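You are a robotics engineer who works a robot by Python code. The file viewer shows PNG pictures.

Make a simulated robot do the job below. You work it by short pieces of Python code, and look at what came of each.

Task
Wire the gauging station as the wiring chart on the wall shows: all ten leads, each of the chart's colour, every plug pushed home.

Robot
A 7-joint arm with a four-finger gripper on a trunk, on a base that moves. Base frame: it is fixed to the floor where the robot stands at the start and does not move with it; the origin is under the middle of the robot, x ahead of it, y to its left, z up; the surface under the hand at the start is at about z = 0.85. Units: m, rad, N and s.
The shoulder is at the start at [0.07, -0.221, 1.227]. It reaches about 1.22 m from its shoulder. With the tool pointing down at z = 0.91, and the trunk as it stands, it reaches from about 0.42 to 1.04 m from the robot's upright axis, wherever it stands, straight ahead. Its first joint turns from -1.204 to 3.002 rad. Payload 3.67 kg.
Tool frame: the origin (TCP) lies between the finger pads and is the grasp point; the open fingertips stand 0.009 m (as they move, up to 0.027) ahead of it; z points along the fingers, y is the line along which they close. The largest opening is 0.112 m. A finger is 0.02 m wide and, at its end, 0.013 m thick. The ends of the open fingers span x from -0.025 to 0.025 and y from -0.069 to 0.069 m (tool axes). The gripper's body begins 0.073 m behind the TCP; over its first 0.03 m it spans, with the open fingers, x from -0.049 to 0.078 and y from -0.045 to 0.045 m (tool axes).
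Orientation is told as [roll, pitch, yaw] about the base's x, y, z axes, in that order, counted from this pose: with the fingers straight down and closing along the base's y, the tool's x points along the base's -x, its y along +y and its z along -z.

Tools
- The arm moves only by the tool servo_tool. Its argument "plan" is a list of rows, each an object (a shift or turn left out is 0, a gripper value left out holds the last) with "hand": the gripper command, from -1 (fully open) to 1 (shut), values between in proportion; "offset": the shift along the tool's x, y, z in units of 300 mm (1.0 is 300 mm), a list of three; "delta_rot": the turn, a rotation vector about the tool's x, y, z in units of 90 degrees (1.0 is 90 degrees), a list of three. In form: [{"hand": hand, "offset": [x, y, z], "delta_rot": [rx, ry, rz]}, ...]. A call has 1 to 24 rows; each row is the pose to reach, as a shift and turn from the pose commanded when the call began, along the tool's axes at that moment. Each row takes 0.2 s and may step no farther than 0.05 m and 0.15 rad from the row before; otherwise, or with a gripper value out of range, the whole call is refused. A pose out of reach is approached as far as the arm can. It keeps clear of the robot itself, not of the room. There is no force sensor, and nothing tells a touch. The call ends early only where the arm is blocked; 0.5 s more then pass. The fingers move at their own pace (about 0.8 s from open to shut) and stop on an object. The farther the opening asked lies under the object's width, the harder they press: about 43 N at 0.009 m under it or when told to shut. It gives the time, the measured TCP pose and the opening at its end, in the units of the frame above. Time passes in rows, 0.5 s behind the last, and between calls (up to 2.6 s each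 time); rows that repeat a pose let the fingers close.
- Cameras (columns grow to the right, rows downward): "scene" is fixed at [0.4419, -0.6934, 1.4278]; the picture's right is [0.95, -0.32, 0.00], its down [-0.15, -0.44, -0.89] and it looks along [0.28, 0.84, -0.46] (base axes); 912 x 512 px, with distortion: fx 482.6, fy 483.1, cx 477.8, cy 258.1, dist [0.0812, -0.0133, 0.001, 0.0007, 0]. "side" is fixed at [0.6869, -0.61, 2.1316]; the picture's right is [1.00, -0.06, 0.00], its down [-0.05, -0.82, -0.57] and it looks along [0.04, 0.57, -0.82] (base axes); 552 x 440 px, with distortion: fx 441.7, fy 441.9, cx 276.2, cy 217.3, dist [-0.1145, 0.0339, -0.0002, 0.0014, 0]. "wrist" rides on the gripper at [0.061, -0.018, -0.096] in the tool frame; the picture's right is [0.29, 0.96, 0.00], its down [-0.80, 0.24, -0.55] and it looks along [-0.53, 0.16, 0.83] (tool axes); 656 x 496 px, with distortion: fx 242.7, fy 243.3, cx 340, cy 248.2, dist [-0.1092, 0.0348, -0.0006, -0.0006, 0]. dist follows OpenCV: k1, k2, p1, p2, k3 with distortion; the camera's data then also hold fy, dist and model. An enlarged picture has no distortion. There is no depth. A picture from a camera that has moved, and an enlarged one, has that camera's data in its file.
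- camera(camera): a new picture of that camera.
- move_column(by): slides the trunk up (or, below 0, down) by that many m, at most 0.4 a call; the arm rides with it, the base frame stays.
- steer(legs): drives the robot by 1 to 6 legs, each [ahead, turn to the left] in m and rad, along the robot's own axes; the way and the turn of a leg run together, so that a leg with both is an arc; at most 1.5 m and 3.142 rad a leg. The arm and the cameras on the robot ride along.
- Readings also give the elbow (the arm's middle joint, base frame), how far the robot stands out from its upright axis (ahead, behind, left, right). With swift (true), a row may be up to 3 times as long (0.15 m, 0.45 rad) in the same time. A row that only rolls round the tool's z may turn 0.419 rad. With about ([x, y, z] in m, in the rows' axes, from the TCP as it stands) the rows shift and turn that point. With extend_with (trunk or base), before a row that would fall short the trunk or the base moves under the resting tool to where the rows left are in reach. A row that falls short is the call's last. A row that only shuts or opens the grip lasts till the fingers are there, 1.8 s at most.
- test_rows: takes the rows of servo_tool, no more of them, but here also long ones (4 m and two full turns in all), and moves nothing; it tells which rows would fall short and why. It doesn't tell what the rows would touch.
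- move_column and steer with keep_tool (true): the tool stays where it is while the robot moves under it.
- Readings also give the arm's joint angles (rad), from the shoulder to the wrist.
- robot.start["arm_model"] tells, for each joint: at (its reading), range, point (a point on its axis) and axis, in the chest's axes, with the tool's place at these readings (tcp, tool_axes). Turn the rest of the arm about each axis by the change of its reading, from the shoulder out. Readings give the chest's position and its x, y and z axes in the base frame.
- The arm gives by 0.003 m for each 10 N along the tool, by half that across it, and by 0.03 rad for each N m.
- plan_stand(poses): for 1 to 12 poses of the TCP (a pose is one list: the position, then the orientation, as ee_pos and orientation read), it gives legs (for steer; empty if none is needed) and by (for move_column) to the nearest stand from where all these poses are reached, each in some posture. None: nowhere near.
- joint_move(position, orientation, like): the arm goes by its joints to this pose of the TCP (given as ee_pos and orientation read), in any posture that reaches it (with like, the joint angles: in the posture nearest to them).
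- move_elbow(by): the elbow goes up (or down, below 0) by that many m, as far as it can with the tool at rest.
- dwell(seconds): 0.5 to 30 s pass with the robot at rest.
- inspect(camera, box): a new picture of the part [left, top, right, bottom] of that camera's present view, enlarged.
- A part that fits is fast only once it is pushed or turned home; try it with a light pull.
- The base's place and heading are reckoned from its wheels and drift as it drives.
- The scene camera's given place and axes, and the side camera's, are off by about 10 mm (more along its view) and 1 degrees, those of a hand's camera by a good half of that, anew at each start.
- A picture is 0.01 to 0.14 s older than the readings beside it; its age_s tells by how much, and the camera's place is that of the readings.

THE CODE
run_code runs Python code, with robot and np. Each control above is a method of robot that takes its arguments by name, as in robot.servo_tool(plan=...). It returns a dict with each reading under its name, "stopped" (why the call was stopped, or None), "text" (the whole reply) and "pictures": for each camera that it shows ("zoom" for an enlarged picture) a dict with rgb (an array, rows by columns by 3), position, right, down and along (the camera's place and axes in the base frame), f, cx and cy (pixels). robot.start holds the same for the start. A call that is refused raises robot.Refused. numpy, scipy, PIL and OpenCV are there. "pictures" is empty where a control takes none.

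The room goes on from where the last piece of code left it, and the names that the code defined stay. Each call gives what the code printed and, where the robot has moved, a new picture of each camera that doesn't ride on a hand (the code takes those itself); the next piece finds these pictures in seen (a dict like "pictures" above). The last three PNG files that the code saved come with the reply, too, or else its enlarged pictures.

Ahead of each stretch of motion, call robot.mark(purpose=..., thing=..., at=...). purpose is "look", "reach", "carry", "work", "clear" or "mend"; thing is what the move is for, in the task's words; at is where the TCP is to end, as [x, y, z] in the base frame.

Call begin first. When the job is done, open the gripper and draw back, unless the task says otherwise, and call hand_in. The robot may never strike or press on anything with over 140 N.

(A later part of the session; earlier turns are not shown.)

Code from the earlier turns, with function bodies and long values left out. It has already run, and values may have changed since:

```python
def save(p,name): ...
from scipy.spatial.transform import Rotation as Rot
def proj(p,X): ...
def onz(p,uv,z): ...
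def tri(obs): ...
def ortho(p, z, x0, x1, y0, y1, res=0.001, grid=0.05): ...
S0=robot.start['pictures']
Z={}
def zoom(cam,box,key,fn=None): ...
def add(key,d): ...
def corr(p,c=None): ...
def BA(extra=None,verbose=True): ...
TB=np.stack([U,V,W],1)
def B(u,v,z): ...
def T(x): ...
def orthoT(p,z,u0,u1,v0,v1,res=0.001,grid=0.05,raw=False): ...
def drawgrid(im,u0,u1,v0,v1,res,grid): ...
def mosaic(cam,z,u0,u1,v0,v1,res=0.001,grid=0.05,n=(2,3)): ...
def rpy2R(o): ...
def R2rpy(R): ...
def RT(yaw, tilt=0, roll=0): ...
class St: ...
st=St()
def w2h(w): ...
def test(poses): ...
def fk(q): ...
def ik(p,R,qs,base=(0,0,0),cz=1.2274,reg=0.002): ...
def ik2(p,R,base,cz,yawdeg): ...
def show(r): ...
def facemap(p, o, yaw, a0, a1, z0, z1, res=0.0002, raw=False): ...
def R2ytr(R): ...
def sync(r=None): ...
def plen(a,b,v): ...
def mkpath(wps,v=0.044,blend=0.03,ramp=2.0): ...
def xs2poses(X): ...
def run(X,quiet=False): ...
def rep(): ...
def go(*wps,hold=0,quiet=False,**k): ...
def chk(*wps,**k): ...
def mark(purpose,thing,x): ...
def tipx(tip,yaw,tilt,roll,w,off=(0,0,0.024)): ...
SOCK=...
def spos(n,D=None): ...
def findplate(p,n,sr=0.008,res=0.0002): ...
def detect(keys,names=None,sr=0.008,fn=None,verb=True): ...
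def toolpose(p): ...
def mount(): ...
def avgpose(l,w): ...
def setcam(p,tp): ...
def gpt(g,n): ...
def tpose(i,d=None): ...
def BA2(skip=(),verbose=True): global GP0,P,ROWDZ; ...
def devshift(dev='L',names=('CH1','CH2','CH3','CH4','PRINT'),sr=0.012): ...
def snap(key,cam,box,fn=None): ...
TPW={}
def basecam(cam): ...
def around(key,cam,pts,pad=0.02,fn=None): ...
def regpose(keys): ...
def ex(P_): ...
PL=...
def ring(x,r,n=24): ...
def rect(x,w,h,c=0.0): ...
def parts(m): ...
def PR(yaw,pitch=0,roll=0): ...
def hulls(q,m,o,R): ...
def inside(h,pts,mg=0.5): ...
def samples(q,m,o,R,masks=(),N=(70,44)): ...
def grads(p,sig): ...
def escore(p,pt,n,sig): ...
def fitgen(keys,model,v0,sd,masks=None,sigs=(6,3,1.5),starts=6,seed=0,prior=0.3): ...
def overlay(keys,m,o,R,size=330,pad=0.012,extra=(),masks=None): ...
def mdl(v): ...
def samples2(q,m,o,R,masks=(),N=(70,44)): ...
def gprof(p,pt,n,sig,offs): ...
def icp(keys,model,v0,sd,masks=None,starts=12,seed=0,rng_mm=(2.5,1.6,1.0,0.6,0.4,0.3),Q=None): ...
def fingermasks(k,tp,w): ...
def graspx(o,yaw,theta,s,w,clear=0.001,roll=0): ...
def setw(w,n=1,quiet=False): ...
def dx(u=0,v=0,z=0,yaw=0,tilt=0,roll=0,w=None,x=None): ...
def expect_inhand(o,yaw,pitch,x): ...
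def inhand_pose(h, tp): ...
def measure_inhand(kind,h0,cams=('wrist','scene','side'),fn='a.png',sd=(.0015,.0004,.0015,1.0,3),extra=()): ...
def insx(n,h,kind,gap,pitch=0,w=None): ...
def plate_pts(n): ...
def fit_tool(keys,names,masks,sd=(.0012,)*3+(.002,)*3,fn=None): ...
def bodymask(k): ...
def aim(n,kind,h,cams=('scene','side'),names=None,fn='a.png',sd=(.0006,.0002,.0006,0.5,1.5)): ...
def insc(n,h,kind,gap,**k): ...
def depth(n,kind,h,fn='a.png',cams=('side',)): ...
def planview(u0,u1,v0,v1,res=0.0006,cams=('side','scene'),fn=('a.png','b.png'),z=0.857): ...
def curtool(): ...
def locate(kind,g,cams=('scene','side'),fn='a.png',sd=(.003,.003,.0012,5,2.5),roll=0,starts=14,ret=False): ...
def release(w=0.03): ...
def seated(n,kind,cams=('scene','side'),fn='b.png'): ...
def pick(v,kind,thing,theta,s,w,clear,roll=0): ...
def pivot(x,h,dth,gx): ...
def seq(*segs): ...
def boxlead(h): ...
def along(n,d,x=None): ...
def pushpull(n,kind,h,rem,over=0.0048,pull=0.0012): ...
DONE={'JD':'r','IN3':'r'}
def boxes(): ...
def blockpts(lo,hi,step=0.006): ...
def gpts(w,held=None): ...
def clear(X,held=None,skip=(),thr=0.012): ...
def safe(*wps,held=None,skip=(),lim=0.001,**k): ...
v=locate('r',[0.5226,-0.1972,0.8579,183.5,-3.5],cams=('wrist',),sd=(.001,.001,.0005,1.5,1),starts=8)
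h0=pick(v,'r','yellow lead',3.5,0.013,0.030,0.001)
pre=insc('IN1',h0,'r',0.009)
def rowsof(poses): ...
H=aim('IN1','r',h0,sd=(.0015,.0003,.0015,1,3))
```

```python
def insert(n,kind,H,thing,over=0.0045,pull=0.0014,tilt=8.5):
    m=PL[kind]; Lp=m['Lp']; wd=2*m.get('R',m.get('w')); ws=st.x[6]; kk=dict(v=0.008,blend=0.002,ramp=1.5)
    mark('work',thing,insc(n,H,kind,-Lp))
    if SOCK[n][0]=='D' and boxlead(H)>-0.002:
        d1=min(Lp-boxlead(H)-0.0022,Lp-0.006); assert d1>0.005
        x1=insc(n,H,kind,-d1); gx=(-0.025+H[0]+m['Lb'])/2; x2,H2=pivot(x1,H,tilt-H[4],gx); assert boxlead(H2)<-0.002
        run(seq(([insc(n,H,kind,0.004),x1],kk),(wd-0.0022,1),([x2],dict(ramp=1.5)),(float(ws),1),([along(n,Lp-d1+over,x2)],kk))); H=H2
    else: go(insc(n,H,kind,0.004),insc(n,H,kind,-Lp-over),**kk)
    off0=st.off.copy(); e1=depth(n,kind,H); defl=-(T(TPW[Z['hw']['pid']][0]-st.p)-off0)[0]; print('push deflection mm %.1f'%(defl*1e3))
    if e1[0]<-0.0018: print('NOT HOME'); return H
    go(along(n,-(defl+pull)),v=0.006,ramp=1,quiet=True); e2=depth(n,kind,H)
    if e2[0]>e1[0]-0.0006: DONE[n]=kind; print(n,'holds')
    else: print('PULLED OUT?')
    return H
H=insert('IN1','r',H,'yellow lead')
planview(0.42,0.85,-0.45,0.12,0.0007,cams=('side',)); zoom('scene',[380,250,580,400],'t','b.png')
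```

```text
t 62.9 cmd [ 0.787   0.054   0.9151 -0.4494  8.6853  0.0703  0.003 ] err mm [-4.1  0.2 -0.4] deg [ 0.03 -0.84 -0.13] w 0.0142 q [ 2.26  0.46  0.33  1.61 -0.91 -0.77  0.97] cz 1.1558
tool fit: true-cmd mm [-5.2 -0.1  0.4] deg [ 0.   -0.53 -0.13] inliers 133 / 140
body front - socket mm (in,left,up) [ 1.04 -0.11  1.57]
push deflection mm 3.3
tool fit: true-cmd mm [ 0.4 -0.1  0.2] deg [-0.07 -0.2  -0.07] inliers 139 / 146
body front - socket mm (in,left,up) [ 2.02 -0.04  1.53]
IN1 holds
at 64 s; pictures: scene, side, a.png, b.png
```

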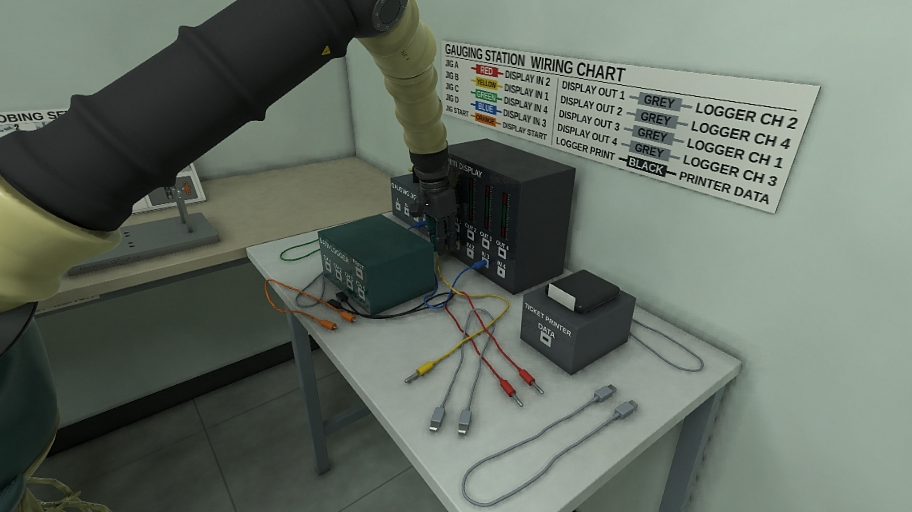

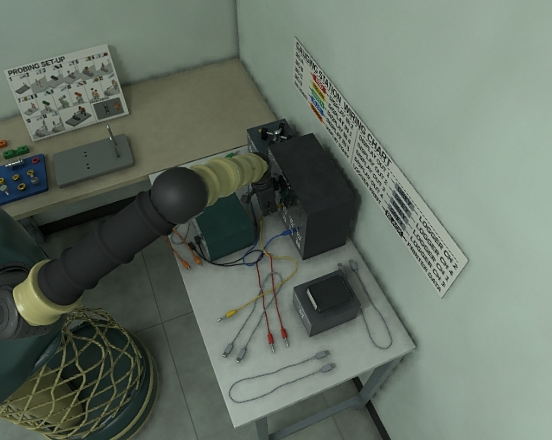

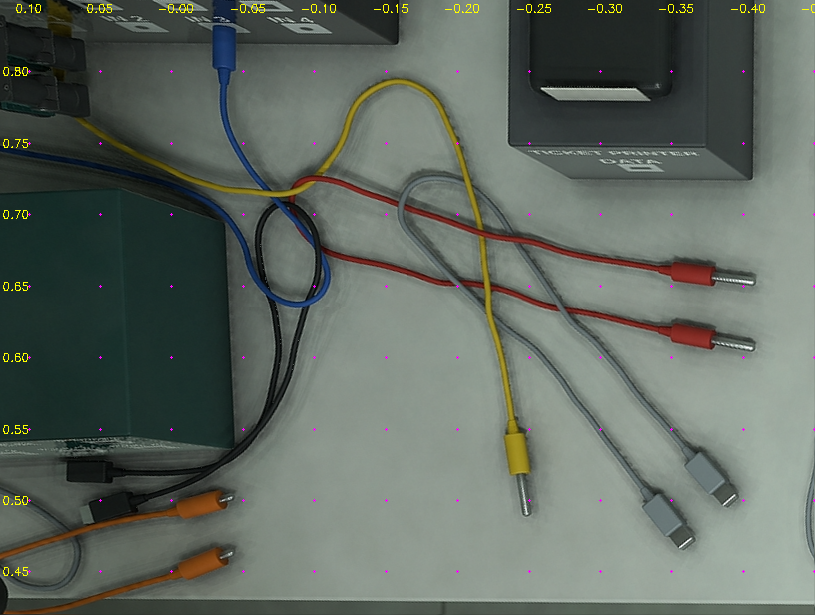

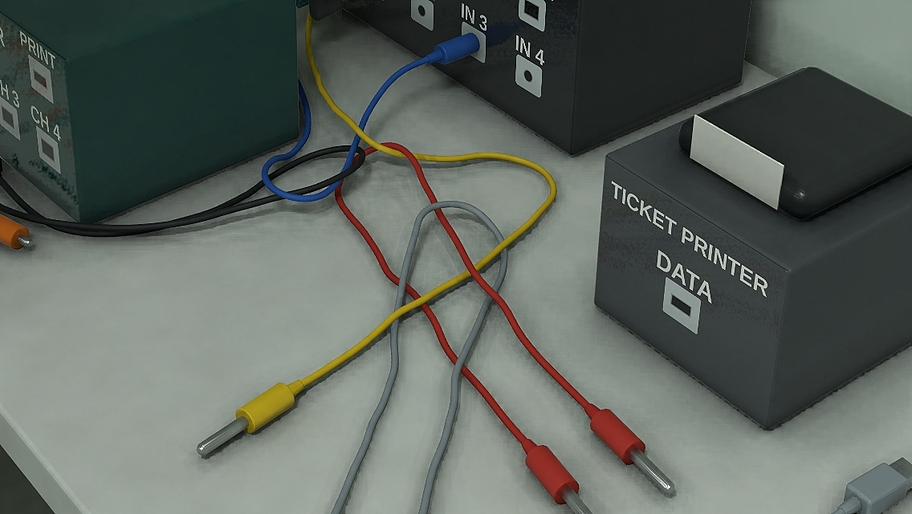

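```python
seated('IN1','r',cams=('wrist','scene','side'),fn='a.png')
around('t','scene',[spos('IN1')],0.01,'b.png')
```

```text
IN1 seated mm [-0.34  0.11  0.14] [-0.3 -0.4] [-28.0, -28.0] sd 0.2
at 64 s; pictures: a.png, b.png
```

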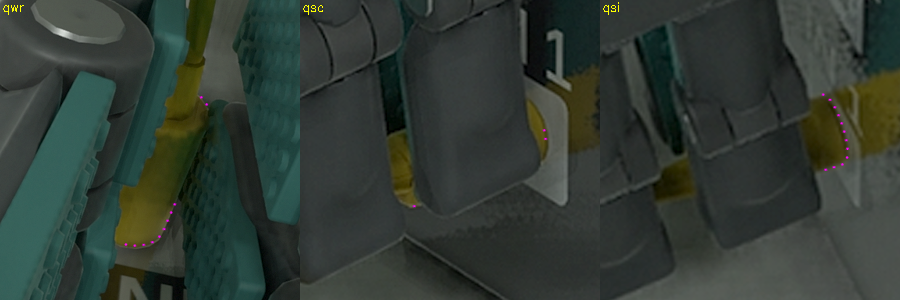

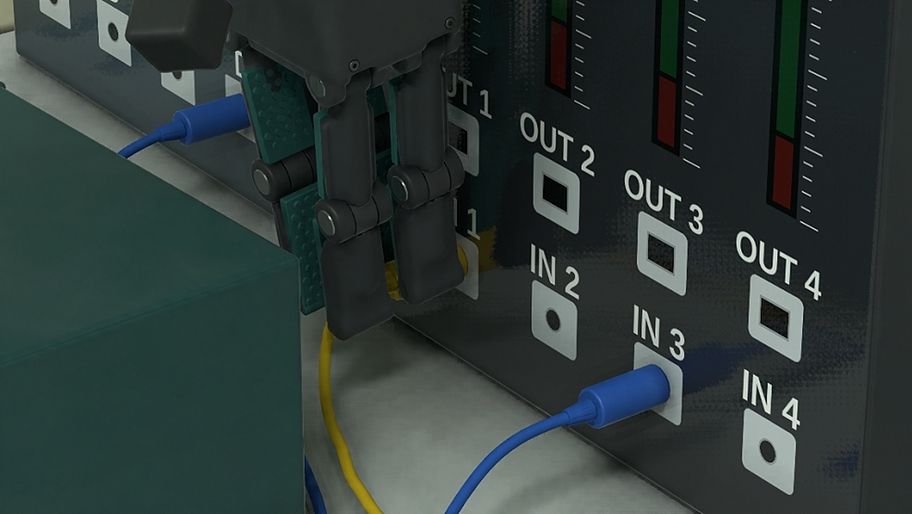

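```python
v=locate('r',[0.519,-0.243,0.858,187,-3],fn='b.png')
g=graspx(v,v[3],1,0.007,0.030)
mark('clear','yellow lead',dx(z=0.04,u=-0.02)); release(0.028)
mark('reach','yellow lead',g)
safe(dx(z=0.045,u=-0.015),np.r_[0.745,-0.05,0.99,20,7,0,0.03],np.r_[0.67,-0.17,0.98,95,4,0,0.03],dx(x=g,z=0.06,yaw=-15),dx(x=g,z=0.028),skip=('IN1',))
v=locate('r',v,cams=('wrist',),sd=(.001,.001,.0005,2,1),starts=8); print(st.off)
```

```text
plug [  0.5188  -0.2447   0.8579 187.9474  -1.6572] [-133.2, -133.2, -132.6, -132.6, -130.9] sd [0.13 0.15 0.22] [0.2 0.3]
clear {'box/D': (4.5, 0), 'fing/D': (11.4, 0), 'fing/L': (12.0, 5)} | every row is in reach
t 70.8 cmd [  0.551   -0.2402   0.9072 187.9474   1.       0.       0.03  ] err mm [-1.2  0.1 -0.3] deg [ 0.03  0.43 -0.23] w 0.0296 q [ 2.62  1.63  0.48  2.21 -1.61 -1.58 -2.23] cz 1.1585
plug [  0.5198  -0.2447   0.8578 186.864   -1.5799] [-58.3, -58.3, -58.3, -58.3, -58.2] sd [0.3  0.13 0.44] [0.3 0.8]
[-0.0009 -0.0004  0.    ]
at 71 s; pictures: scene, side, b.png, a.png
```

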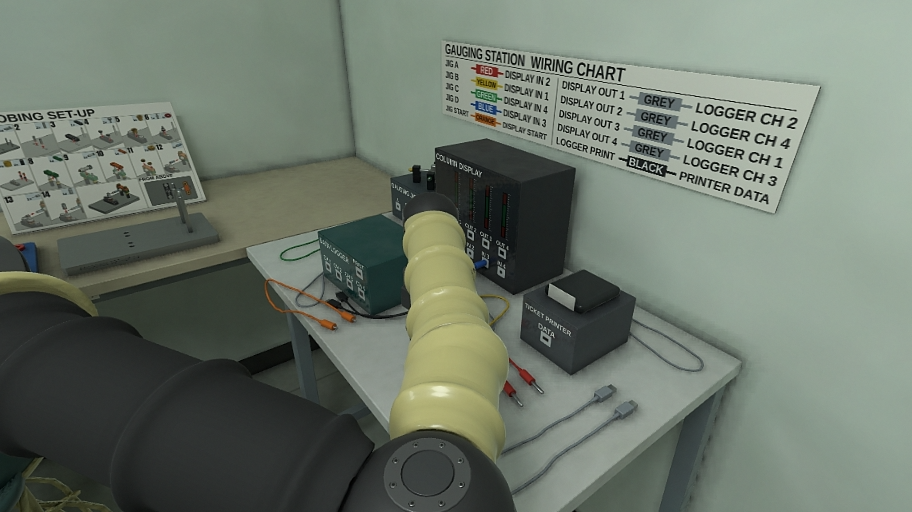

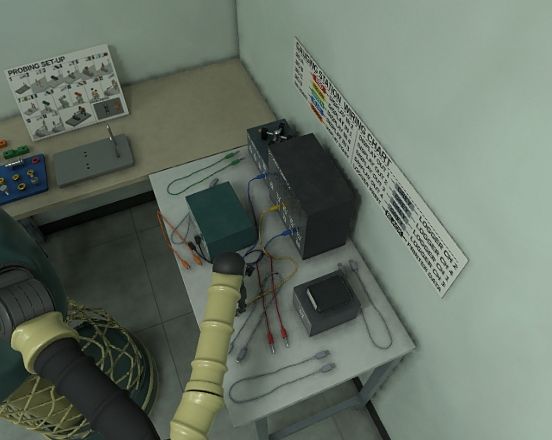

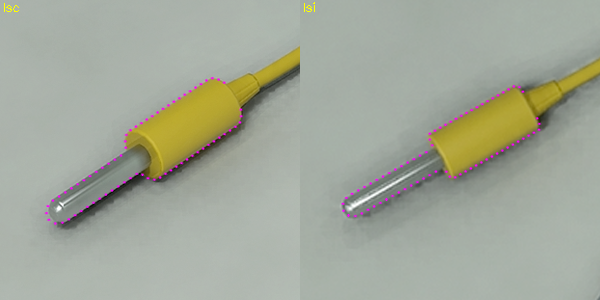

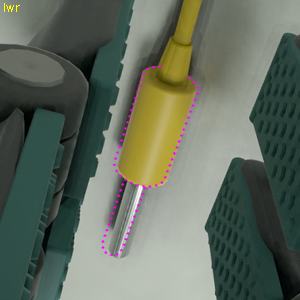

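```python
print(st.last['elbow'])
v=np.array([0.5193,-0.2450,0.8579,188.2,-1.6])
h0=pick(v,'r','yellow lead',1,0.007,0.030,0.001)
st.off=np.array([-0.0005,0.0003,0.002]); st.doff=np.zeros(3)
pre=insc('JB',h0,'r',0.009); mark('carry','yellow lead',pre); w=st.x[6]
safe(dx(z=0.06,u=0.01,yaw=-15),np.r_[0.67,-0.16,0.99,95,2,0,w],np.r_[0.738,-0.05,1.0,25,3,0,w],np.r_[0.742,0.1,0.975,5,3,0,w],dx(x=pre,u=-0.008,v=-0.01,z=0.05),pre,held=('r',h0))
H=aim('JB','r',h0,sd=(.0015,.0003,.0015,1,3)); print(st.last['elbow'])
```

```text
[0.4764, -0.5065, 1.1312]
t 71.8 cmd [  0.5523  -0.24     0.8792 188.2      1.       0.       0.03  ] err mm [-2.3  1.3  0.3] deg [0.08 0.09 0.23] w 0.0296 q [ 2.59  1.61  0.44  2.2  -1.65 -1.51 -2.23] cz 1.1586
closed on 0.0138
clear {'fing/L': (10.0, 21), 'plug/J': (8.5, 31)} | every row is in reach
t 80.3 cmd [ 0.7617  0.3029  0.9114 -0.4394  2.6     0.      0.003 ] err mm [-1.2  1.4  0.9] deg [ 0.02  0.21 -0.23] w 0.0138 q [ 1.99  0.24  0.71  1.25 -0.91 -1.06  1.11] cz 1.1568
tool fit: true-cmd mm [-1.1 -0.   1. ] deg [ 0.04  0.06 -0.14] inliers 82 / 88
in hand [-31.7   0.   21.8] [0.6 2.8] was [-32.1   0.   21.9] [0.  2.6] [-47.0, -46.7, -46.4] | tip-socket mm (in,left,up) [-9.9 -0.  -1. ] axis deg (left,up) [ 0.6 -0.1]
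[0.5089, 0.1075, 1.3399]
at 80 s; pictures: scene, side, a.png
```

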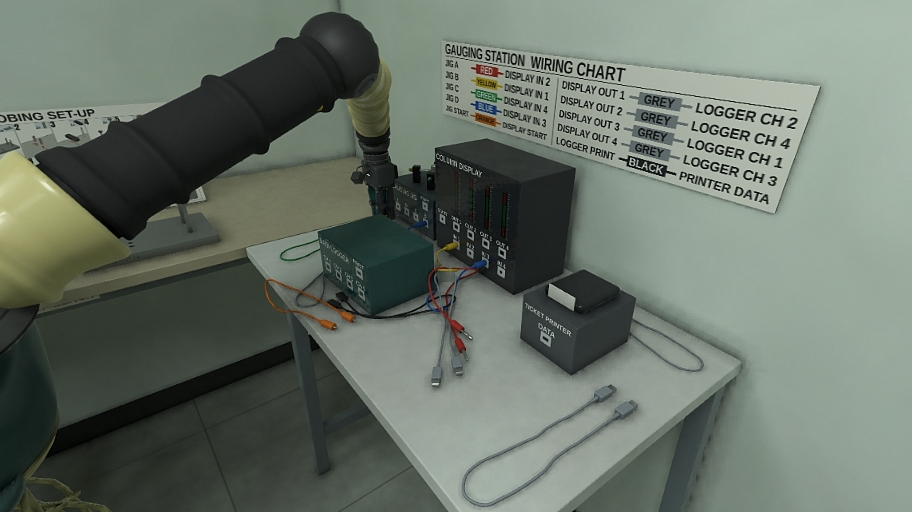

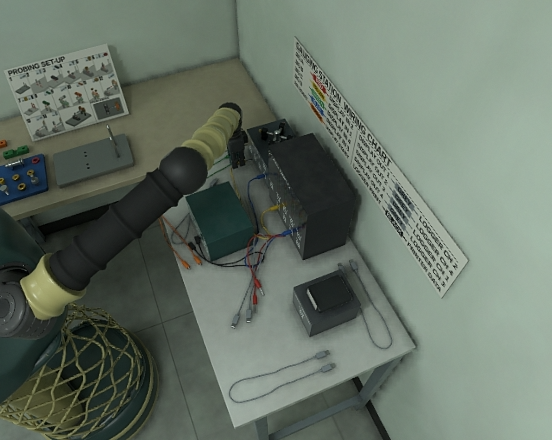

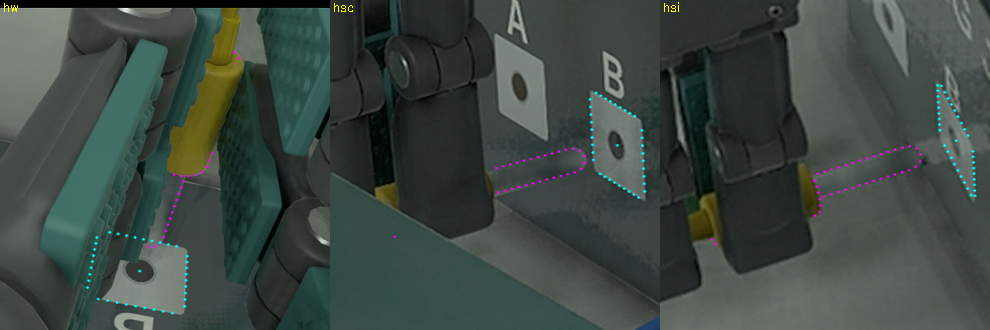

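```python
H=insert('JB','r',H,'yellow lead')
planview(0.42,0.85,-0.35,0.15,0.0006,cams=('side',)); zoom('scene',[390,225,530,400],'t','b.png'); zoom('scene',[410,230,510,320],'t','c.png')
```

```text
t 82.1 cmd [ 0.8061  0.3032  0.9123 -1.0705  2.7306  0.1375  0.003 ] err mm [-5.6  0.6  1. ] deg [ 0.09 -0.67 -0.02] w 0.0138 q [ 1.92  0.23  0.74  1.1  -0.9  -1.12  1.02] cz 1.1592
tool fit: true-cmd mm [-5.9 -0.1  2.2] deg [ 0.15 -0.45 -0.13] inliers 97 / 103
body front - socket mm (in,left,up) [-0.46 -0.01  0.86]
push deflection mm 4.8
tool fit: true-cmd mm [ 0.1 -0.3  1.8] deg [ 0.23 -0.12  0.07] inliers 97 / 103
body front - socket mm (in,left,up) [-0.51 -0.03  0.73]
JB holds
at 84 s; pictures: scene, side, a.png, b.png, c.png
```

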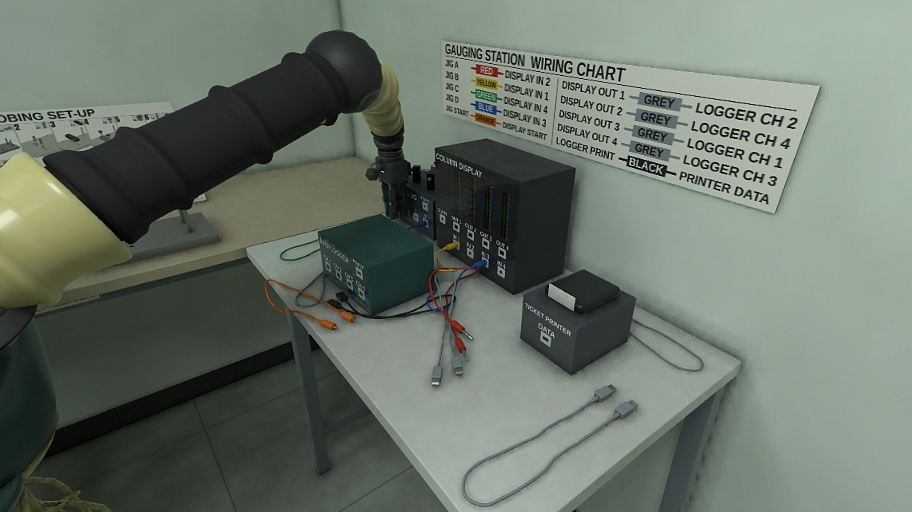

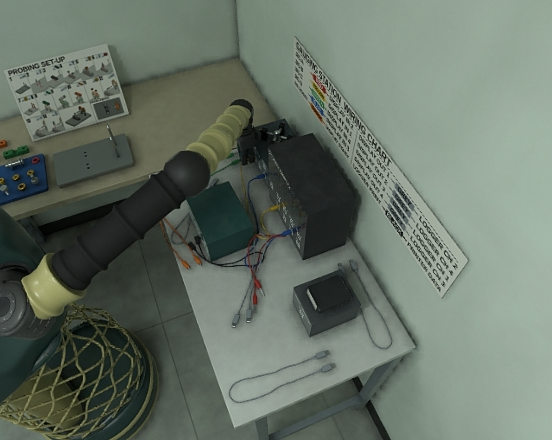

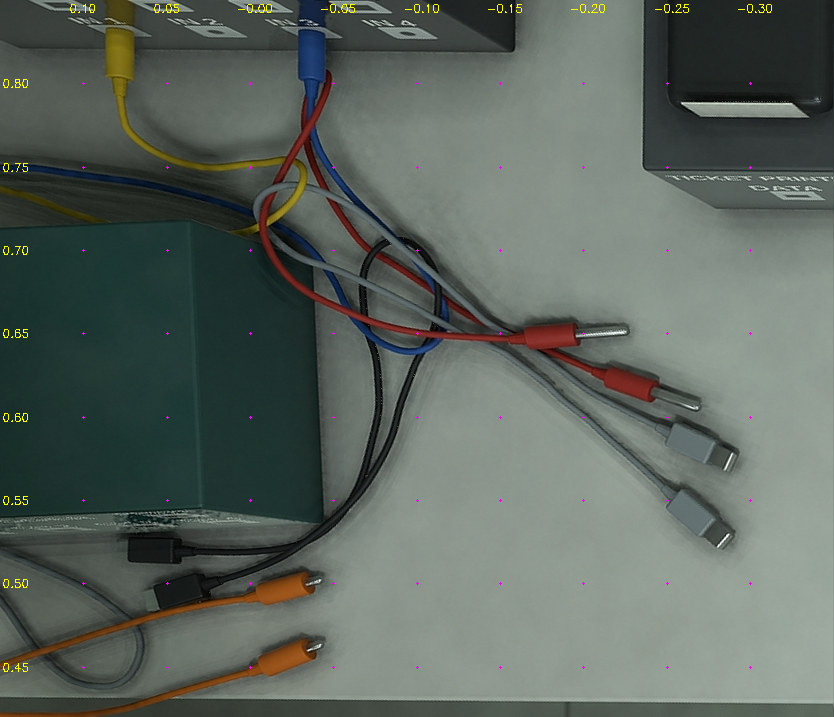

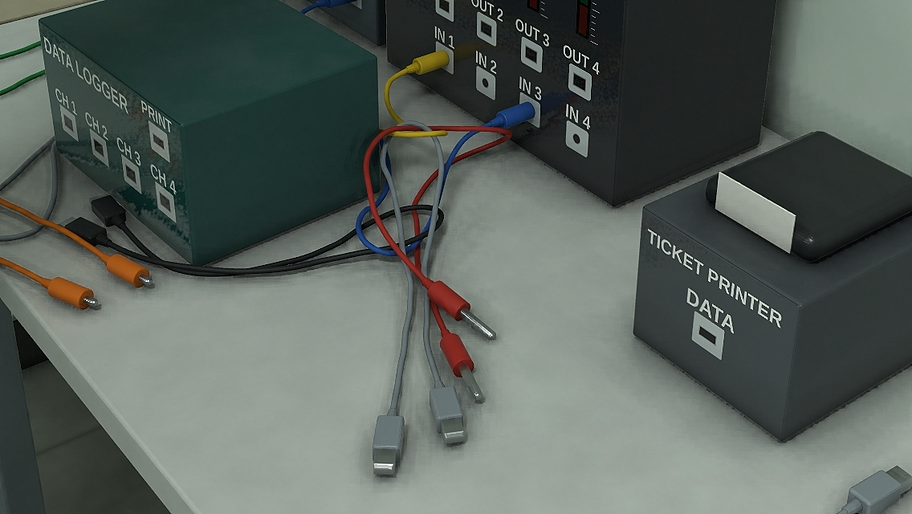

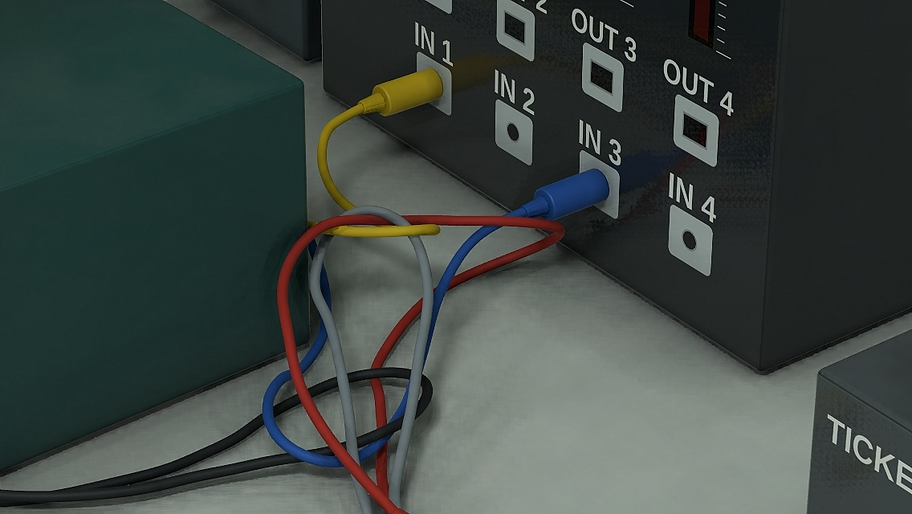

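```python
v=locate('r',[0.779,0.341,0.858,8,0],cams=('wrist','side'),fn='b.png',sd=(.003,.003,.0008,4,1.5))
g=graspx(v,v[3],1,0.007,0.028)
mark('clear','yellow lead',dx(z=0.03)); release(0.028)
mark('reach','green lead',g)
safe(dx(z=0.03,u=-0.015),dx(x=g,z=0.06),dx(x=g,z=0.045),skip=('JB',),v=0.03,blend=0.015)
v=locate('r',v,cams=('wrist','side'),sd=(.001,.001,.0005,2,1),starts=8); print(st.off)
```

```text
plug [ 0.779   0.3459  0.8578 10.4034 -0.4904] [-97.1, -91.0, -90.7, -79.9, -79.3] sd [0.12 0.18 0.3 ] [0.4 0.8]
clear {'box/Jtop': (0.7, 0), 'fing/J': (7.7, 0)} | every row is in reach
Traceback (most recent call last):
  File "code52", line 6, in <module>
    safe(dx(z=0.03,u=-0.015),dx(x=g,z=0.06),dx(x=g,z=0.045),skip=('JB',),v=0.03,blend=0.015)
    ~~~~^^^^^^^^^^^^^^^^^^^^^^^^^^^^^^^^^^^^^^^^^^^^^^^^^^^^^^^^^^^^^^^^^^^^^^^^^^^^^^^^^^^^
  File "code42", line 39, in safe
    if any(d<lim*1e3 for d,i in c.values()) or not t.startswith('every'): raise RuntimeError('path not safe')
                                                                          ^^^^^^^^^^^^^^^^^^^^^^^^^^^^^^^^^^^
RuntimeError: path not safe
at 85 s; pictures: scene, side, b.png
```

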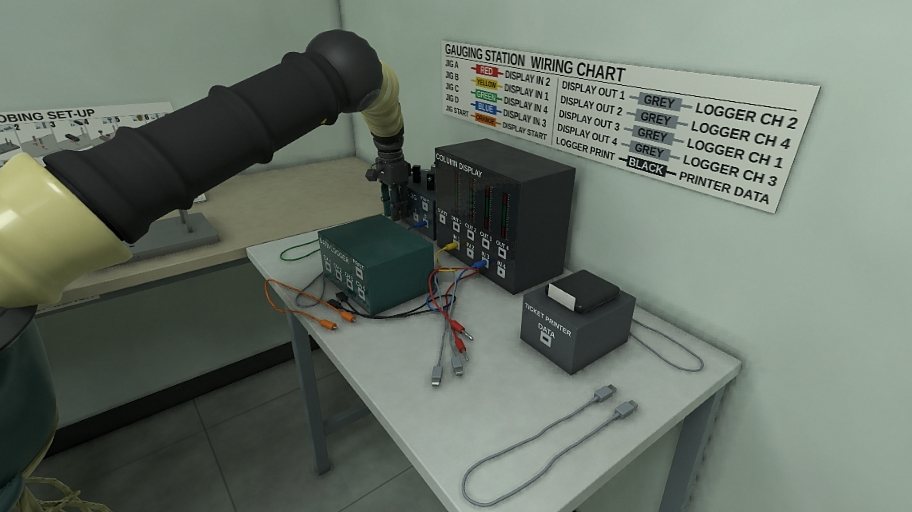

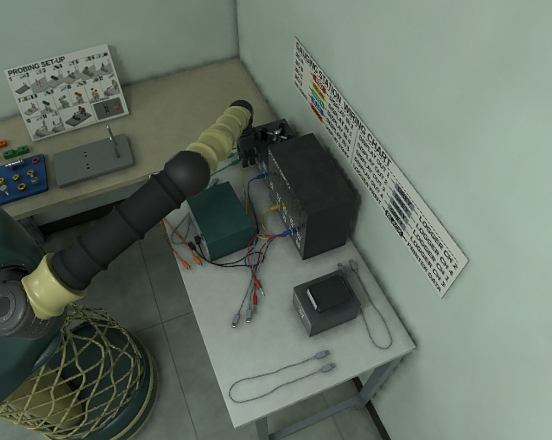

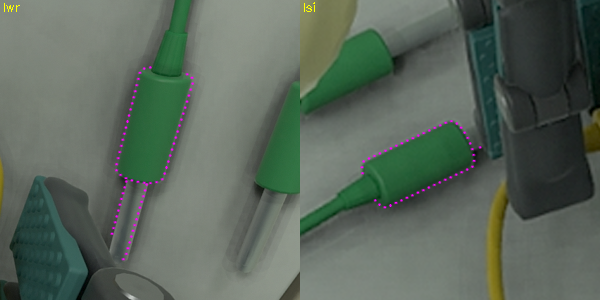

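```python
X,e=tri([(corr(Z['scene3']),(332,148)),(corr(Z['w3']),(558,200)),(corr(Z['s3g']),(535,364))]); print('probe tip',T(X),e)
_boxes=boxes
def boxes():
    o=_boxes(); u0=T(X_probe)[0]-0.003; o['Jtop']=(B((u0+0.975)/2,0.28,0.985),TB,np.array([(0.975-u0)/2,0.09,0.022])); return o
X_probe=X
v[3]=9.5; g=graspx(v,v[3],1,0.007,0.028)
safe(dx(z=0.03,u=-0.015),dx(x=g,z=0.06),dx(x=g,z=0.045),skip=('JB','Jtop'),v=0.03,blend=0.015)
v=locate('r',v,cams=('wrist','side'),sd=(.001,.001,.0005,2,1),starts=8); print(st.off)
```

```text
probe tip [0.8686 0.237  0.9994] [array([ 0.3, -0.4]), array([-0.1, -0.2]), array([-0.4,  0.5])]
clear {'fing/J': (7.7, 0)} | every row is in reach
t 86.5 cmd [0.747  0.3406 0.9242 9.5    1.     0.     0.028 ] err mm [-1.3  0.4 -1.2] deg [-0.   -0.14  0.  ] w 0.0277 q [ 1.96  0.21  0.78  1.19 -0.91 -1.13  0.95] cz 1.1559
plug [ 0.7785  0.3457  0.8583 11.8707 -0.6747] [-93.2, -93.2, -93.2, -93.2, -93.2] sd [0.14 0.12 0.19] [0.3 0.5]
[-0.0008  0.0002 -0.0004]
at 87 s; pictures: scene, side, a.png
```

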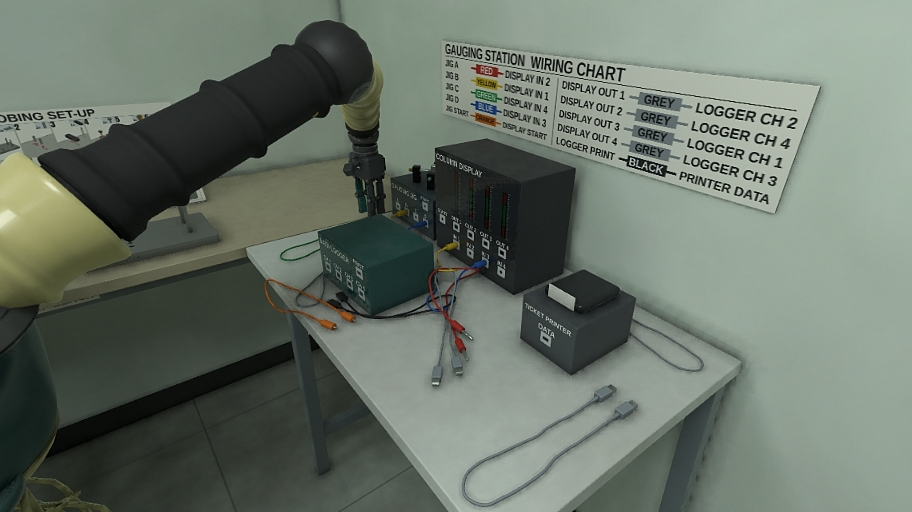

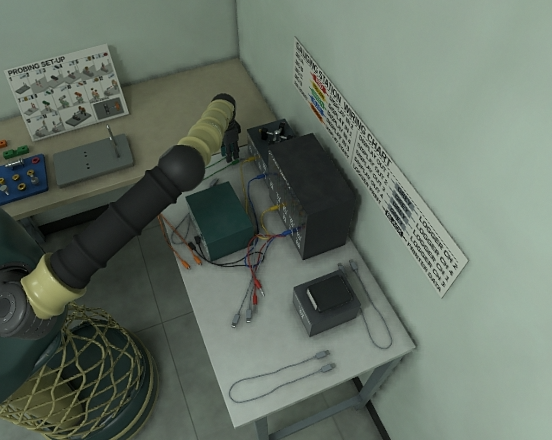

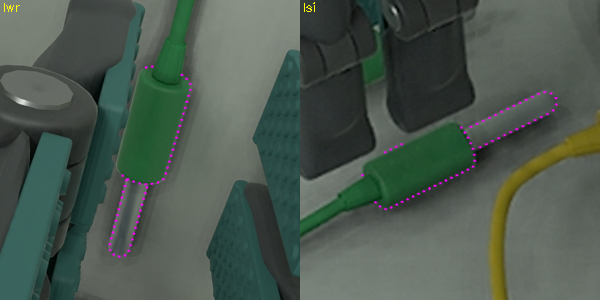

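```python
h0=pick(v,'r','green lead',1,0.007,0.028,0.001)
st.off=np.array([-0.001,0.0001,0.001]); st.doff=np.zeros(3)
pre=insc('JC',h0,'r',0.009); mark('carry','green lead',pre); w=st.x[6]
safe(dx(z=0.062,v=-0.005),dx(x=pre,u=-0.004,z=0.032),pre,held=('r',h0),v=0.03,blend=0.02)
H=aim('JC','r',h0,sd=(.0015,.0003,.0015,1,3))
```

```text
t 87.7 cmd [ 0.7476  0.3388  0.8796 11.8707  1.      0.      0.028 ] err mm [-1.4  0.  -1.3] deg [-0.08 -0.2  -0.06] w 0.0277 q [ 1.92  0.2   0.76  1.18 -0.92 -1.08  0.91] cz 1.1559
closed on 0.014
clear {'plug/J': (8.0, 7)} | every row is in reach
t 90.6 cmd [ 0.7622  0.2551  0.9125 -0.4394  1.6747  0.      0.003 ] err mm [-0.7 -0.5  1. ] deg [ 0.2   0.1  -0.06] w 0.014 q [ 2.01  0.33  0.71  1.33 -0.94 -1.05  1.09] cz 1.1562
tool fit: true-cmd mm [ 0.3 -1.   0.8] deg [ 0.13  0.05 -0.02] inliers 17 / 17
in hand [-32.6   0.   22.2] [0.8 2.2] was [-32.1   0.   21.5] [0.  1.7] [-49.7, -49.6, -49.3] | tip-socket mm (in,left,up) [-7.1 -0.6 -1.1] axis deg (left,up) [ 0.9 -0.5]
at 91 s; pictures: scene, side, a.png
```

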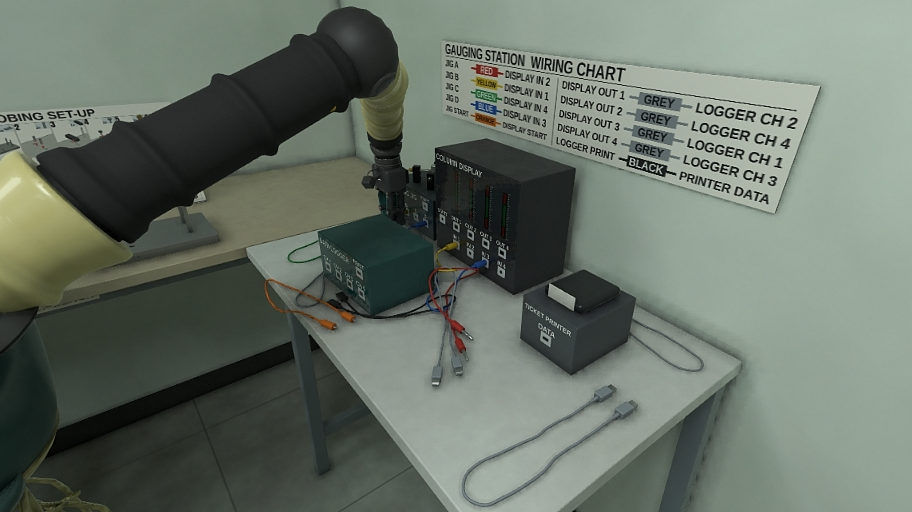

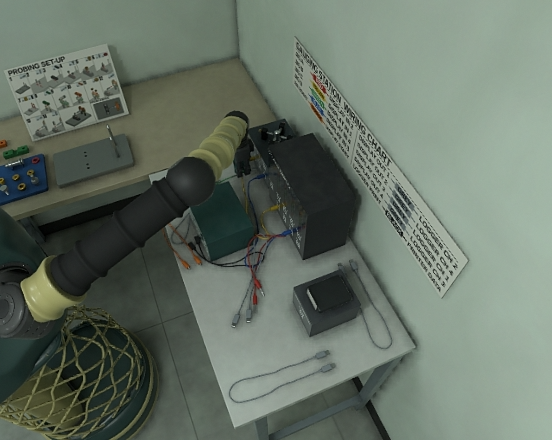

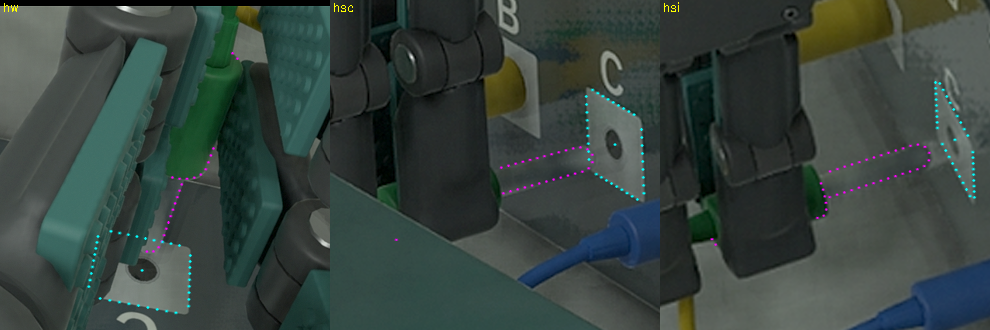

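```python
H=insert('JC','r',H,'green lead')
around('t1','scene',[B(0.65,-0.16,0.865),B(0.61,-0.27,0.858)],0.02,'b.png'); around('t2','side',[B(0.65,-0.16,0.865),B(0.61,-0.27,0.858)],0.02,'c.png')
v=locate('r',[0.650,-0.198,0.860,-88,-8],sd=(.003,.003,.003,4,5))
```

```text
t 92.3 cmd [ 0.8037  0.2563  0.9131 -1.3234  2.1387  0.0231  0.003 ] err mm [-5.4  0.2  0.3] deg [-0.01 -0.36 -0.08] w 0.014 q [ 1.97  0.3   0.71  1.2  -0.91 -1.09  1.03] cz 1.1578
tool fit: true-cmd mm [-5.2 -0.7  1.4] deg [ 0.04 -0.21 -0.12] inliers 34 / 48
body front - socket mm (in,left,up) [-1.1   0.19  0.42]
push deflection mm 5.5
tool fit: true-cmd mm [ 1.9 -0.9  1.1] deg [0.06 0.15 0.07] inliers 34 / 47
body front - socket mm (in,left,up) [-0.7   0.16  0.32]
JC holds
plug [  0.6495  -0.1976   0.8592 -84.2274  -8.1163] [-129.4, -127.0, -126.5, -126.1, -125.8] sd [0.09 0.17 0.17] [0.3 0.5]
at 93 s; pictures: scene, side, b.png, c.png, a.png
```

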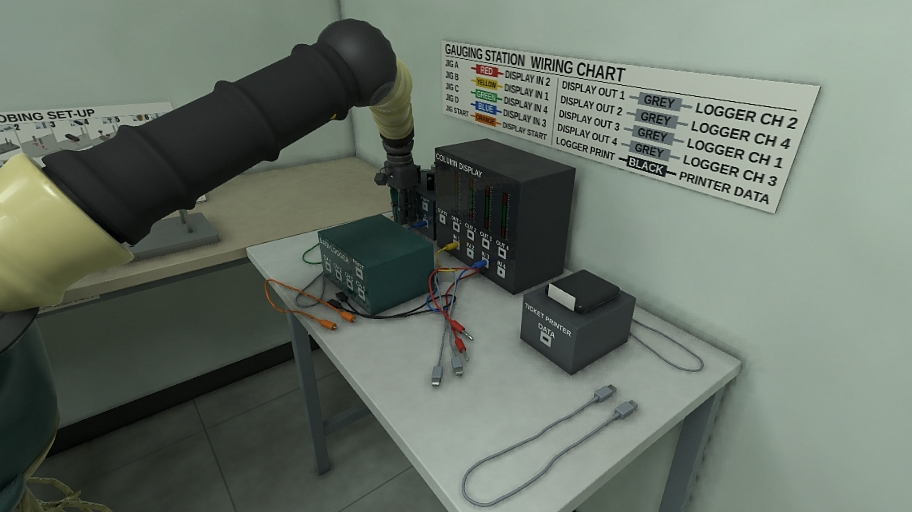

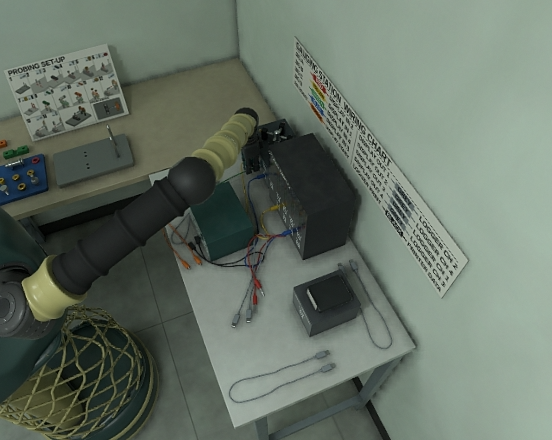

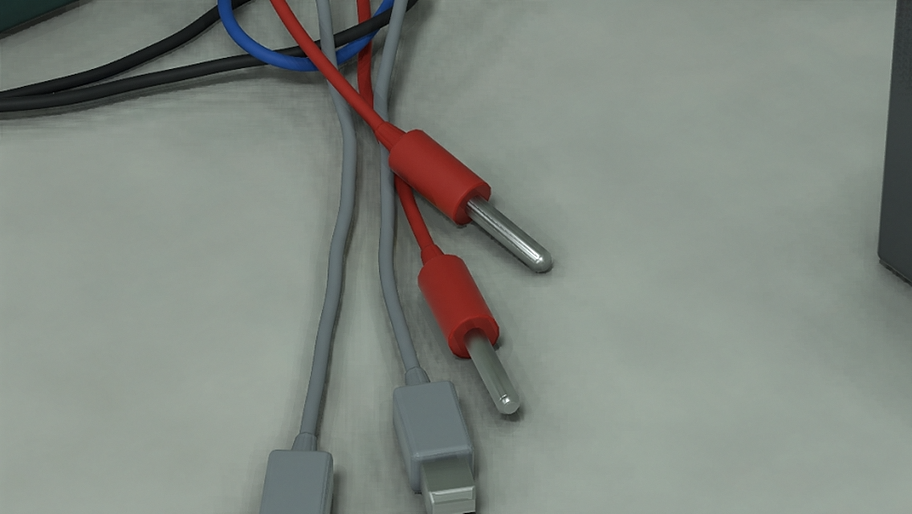

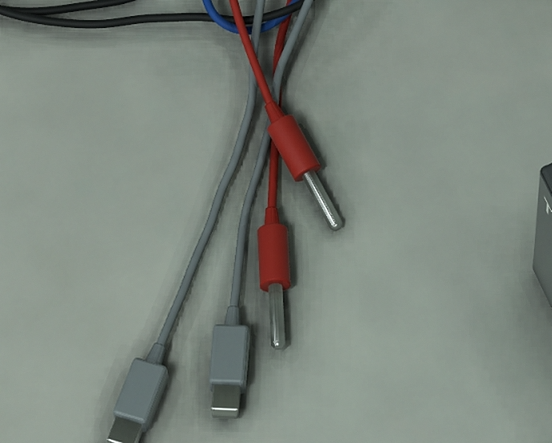

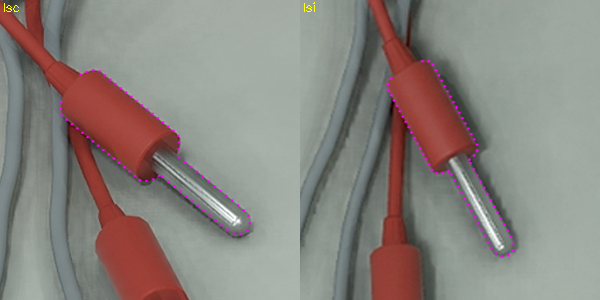

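```python
g=graspx(v,v[3],0.5,0.012,0.028,clear=0.005)
mark('clear','green lead',dx(z=0.04)); release(0.026)
mark('reach','red lead',g)
safe(dx(z=0.045,u=-0.02),np.r_[0.752,0.15,0.985,-10,2,0,0.028],np.r_[0.735,-0.07,0.99,-50,1,0,0.028],dx(x=g,z=0.075,yaw=5),dx(x=g,z=0.035),skip=('JC',))
v=locate('r',v,cams=('wrist',),sd=(.001,.001,.0005,1,1),starts=8); print(st.off,st.last['elbow'])
save(np.hstack([seated(n,'r',fn=None) for n in ['JB','JC']]),'b.png')
```

```text
clear {'fing/J': (10.9, 0), 'fing/L': (4.9, 9)} | every row is in reach
t 97.5 cmd [  0.6457  -0.1606   0.918  -84.2274   0.5      0.       0.028 ] err mm [-2.8  0.6 -0.1] deg [ 0.1  -0.21 -0.17] w 0.0274 q [ 2.62  0.76  0.01  2.   -1.03 -0.79  2.34] cz 1.1571
plug [  0.6516  -0.1963   0.859  -84.1227  -8.1583] [-58.6, -58.6, -58.6, -58.6, -58.6] sd [0.12 0.31 0.45] [0.2 0.8]
[-0.0012  0.0002  0.0001] [0.5063, -0.2579, 1.4661]
JB seated mm [-0.26 -0.29 -0.25] [-0.3 -0.5] [-102.3, -102.2] sd 0.13
JC seated mm [-0.27 -0.14 -0.15] [-0.7 -0.9] [-93.7, -93.6] sd 0.14
at 97 s; pictures: scene, side, a.png, b.png
```

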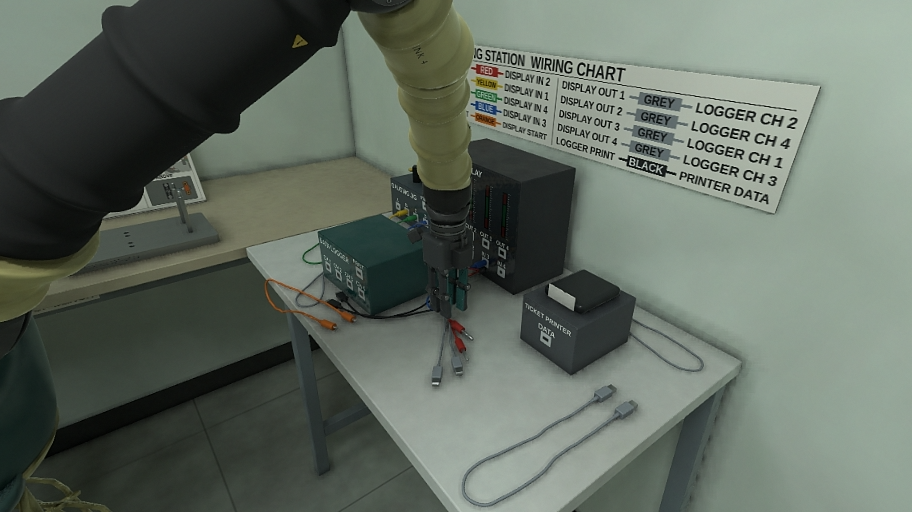

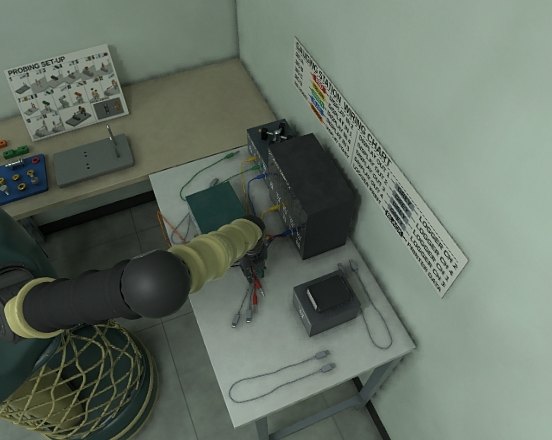

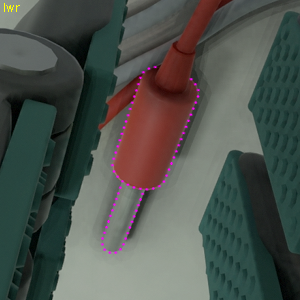

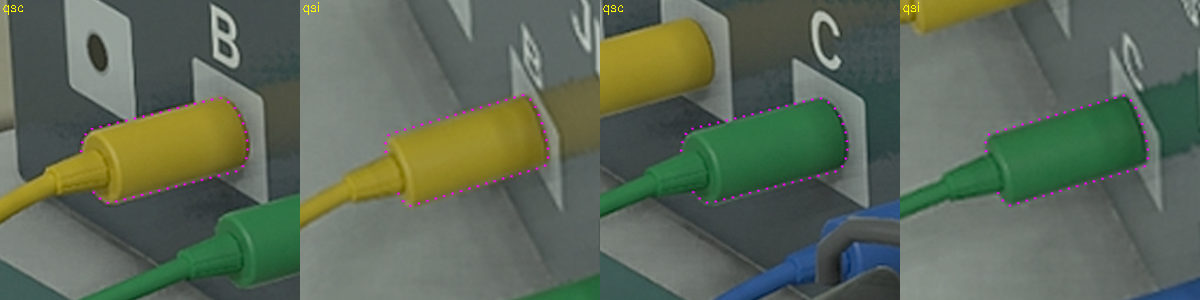

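```python
h0=pick(v,'r','red lead',0.5,0.012,0.028,0.0048)
st.off=np.array([-0.0015,0.0001,-0.0005]); st.doff=np.zeros(3)
pre=insc('IN2',h0,'r',0.008); mark('carry','red lead',pre); w=st.x[6]
safe(dx(z=0.06,u=0.015,yaw=10),np.r_[0.735,-0.09,0.98,-25,6,0,w],dx(x=pre,u=0.0,z=0.055),pre,held=('r',h0),blend=0.025)
H=aim('IN2','r',h0,sd=(.0015,.0003,.0015,1,3)); print(boxlead(H)); zoom('scene',[400,220,530,360],'t','b.png')
```

```text
t 98.7 cmd [  0.6489  -0.1594   0.8827 -84.1227   0.5      0.       0.028 ] err mm [-1.8  0.   1. ] deg [ 0.   -0.33 -0.06] w 0.0274 q [ 2.55  0.76  0.02  1.99 -1.06 -0.74  2.36] cz 1.1569
closed on 0.0141
clear {'plug/D': (6.5, 12)} | every row is in reach
t 103.0 cmd [ 0.7442 -0.0018  0.9118 -0.4504  8.6583  0.      0.003 ] err mm [-1.5  1.1 -0. ] deg [-0.05 -0.06 -0.17] w 0.0141 q [ 2.29  0.69  0.44  1.77 -1.23 -0.86  1.15] cz 1.1565
tool fit: true-cmd mm [-1.7 -0.   0.3] deg [-0.04 -0.03 -0.04] inliers 95 / 96
in hand [-39.   -0.1  25.8] [ 0.4 10.3] was [-37.    0.   24.1] [0.  8.7] [-78.2, -78.1, -77.9] | tip-socket mm (in,left,up) [-6.  -0.1 -1.5] axis deg (left,up) [ 0.4 -1.7]
-0.009567790671018895
at 103 s; pictures: scene, side, a.png, b.png
```

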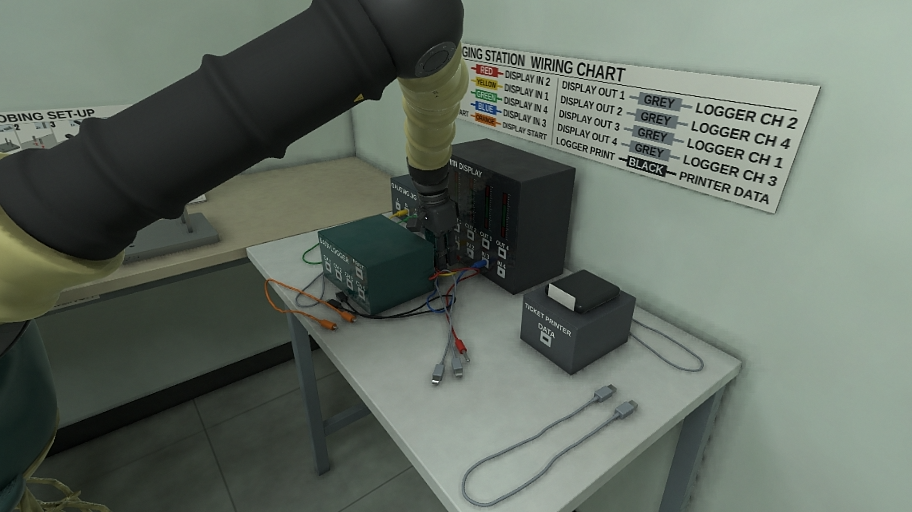

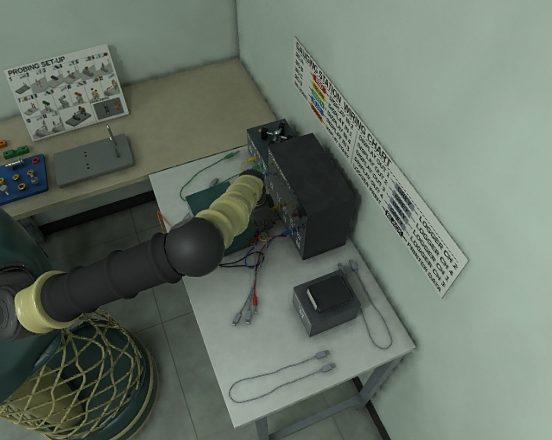

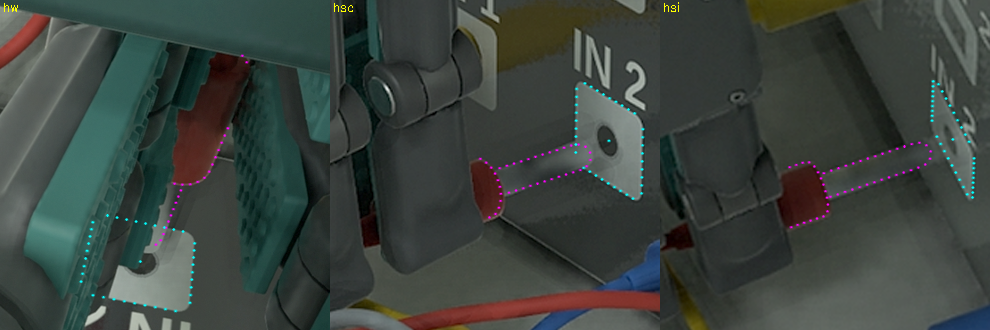

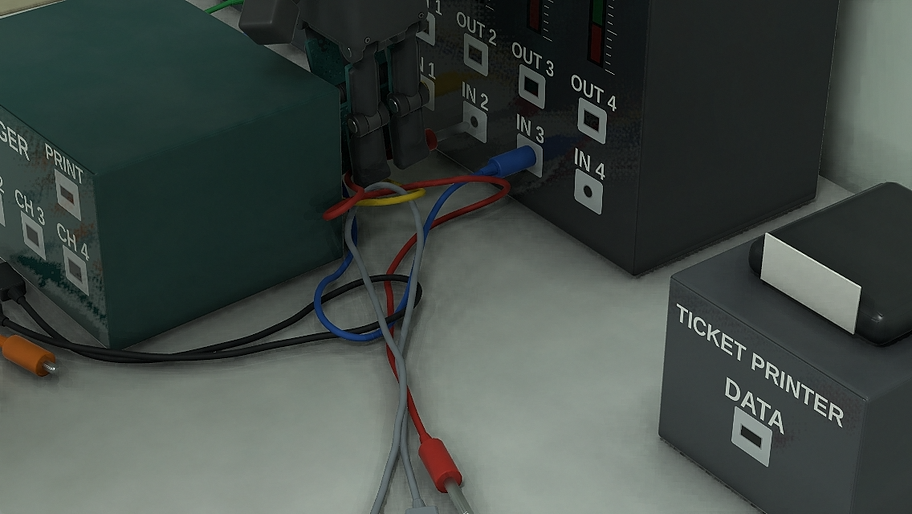

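```python
H=insert('IN2','r',H,'red lead')
around('t1','scene',[B(0.65,-0.16,0.865),B(0.53,-0.29,0.858)],0.02,'b.png'); around('t2','side',[B(0.65,-0.16,0.865),B(0.53,-0.29,0.858)],0.02,'c.png')
v=locate('r',[0.615,-0.243,0.858,-108,-1],sd=(.003,.003,.001,4,2))
```

```text
t 105.3 cmd [ 0.7841 -0.0015  0.9112 -0.8318 10.3193  0.0437  0.003 ] err mm [-5.4  0.1  0.4] deg [-0.15 -0.75 -0.04] w 0.0141 q [ 2.25  0.67  0.45  1.68 -1.19 -0.87  1.09] cz 1.1571
tool fit: true-cmd mm [-6.7  0.3  1.5] deg [-0.21 -0.56 -0.09] inliers 113 / 124
body front - socket mm (in,left,up) [-0.67  0.18  0.77]
push deflection mm 5.0
tool fit: true-cmd mm [-0.5  0.1  1.3] deg [-0.13 -0.18  0.03] inliers 112 / 124
body front - socket mm (in,left,up) [-0.72  0.17  0.82]
IN2 holds
plug [   0.6104   -0.2452    0.8585 -108.134    -1.5529] [-118.0, -116.5, -115.3, -112.6, -109.2] sd [0.11 0.19 0.23] [0.2 0.6]
at 106 s; pictures: scene, side, b.png, c.png, a.png
```

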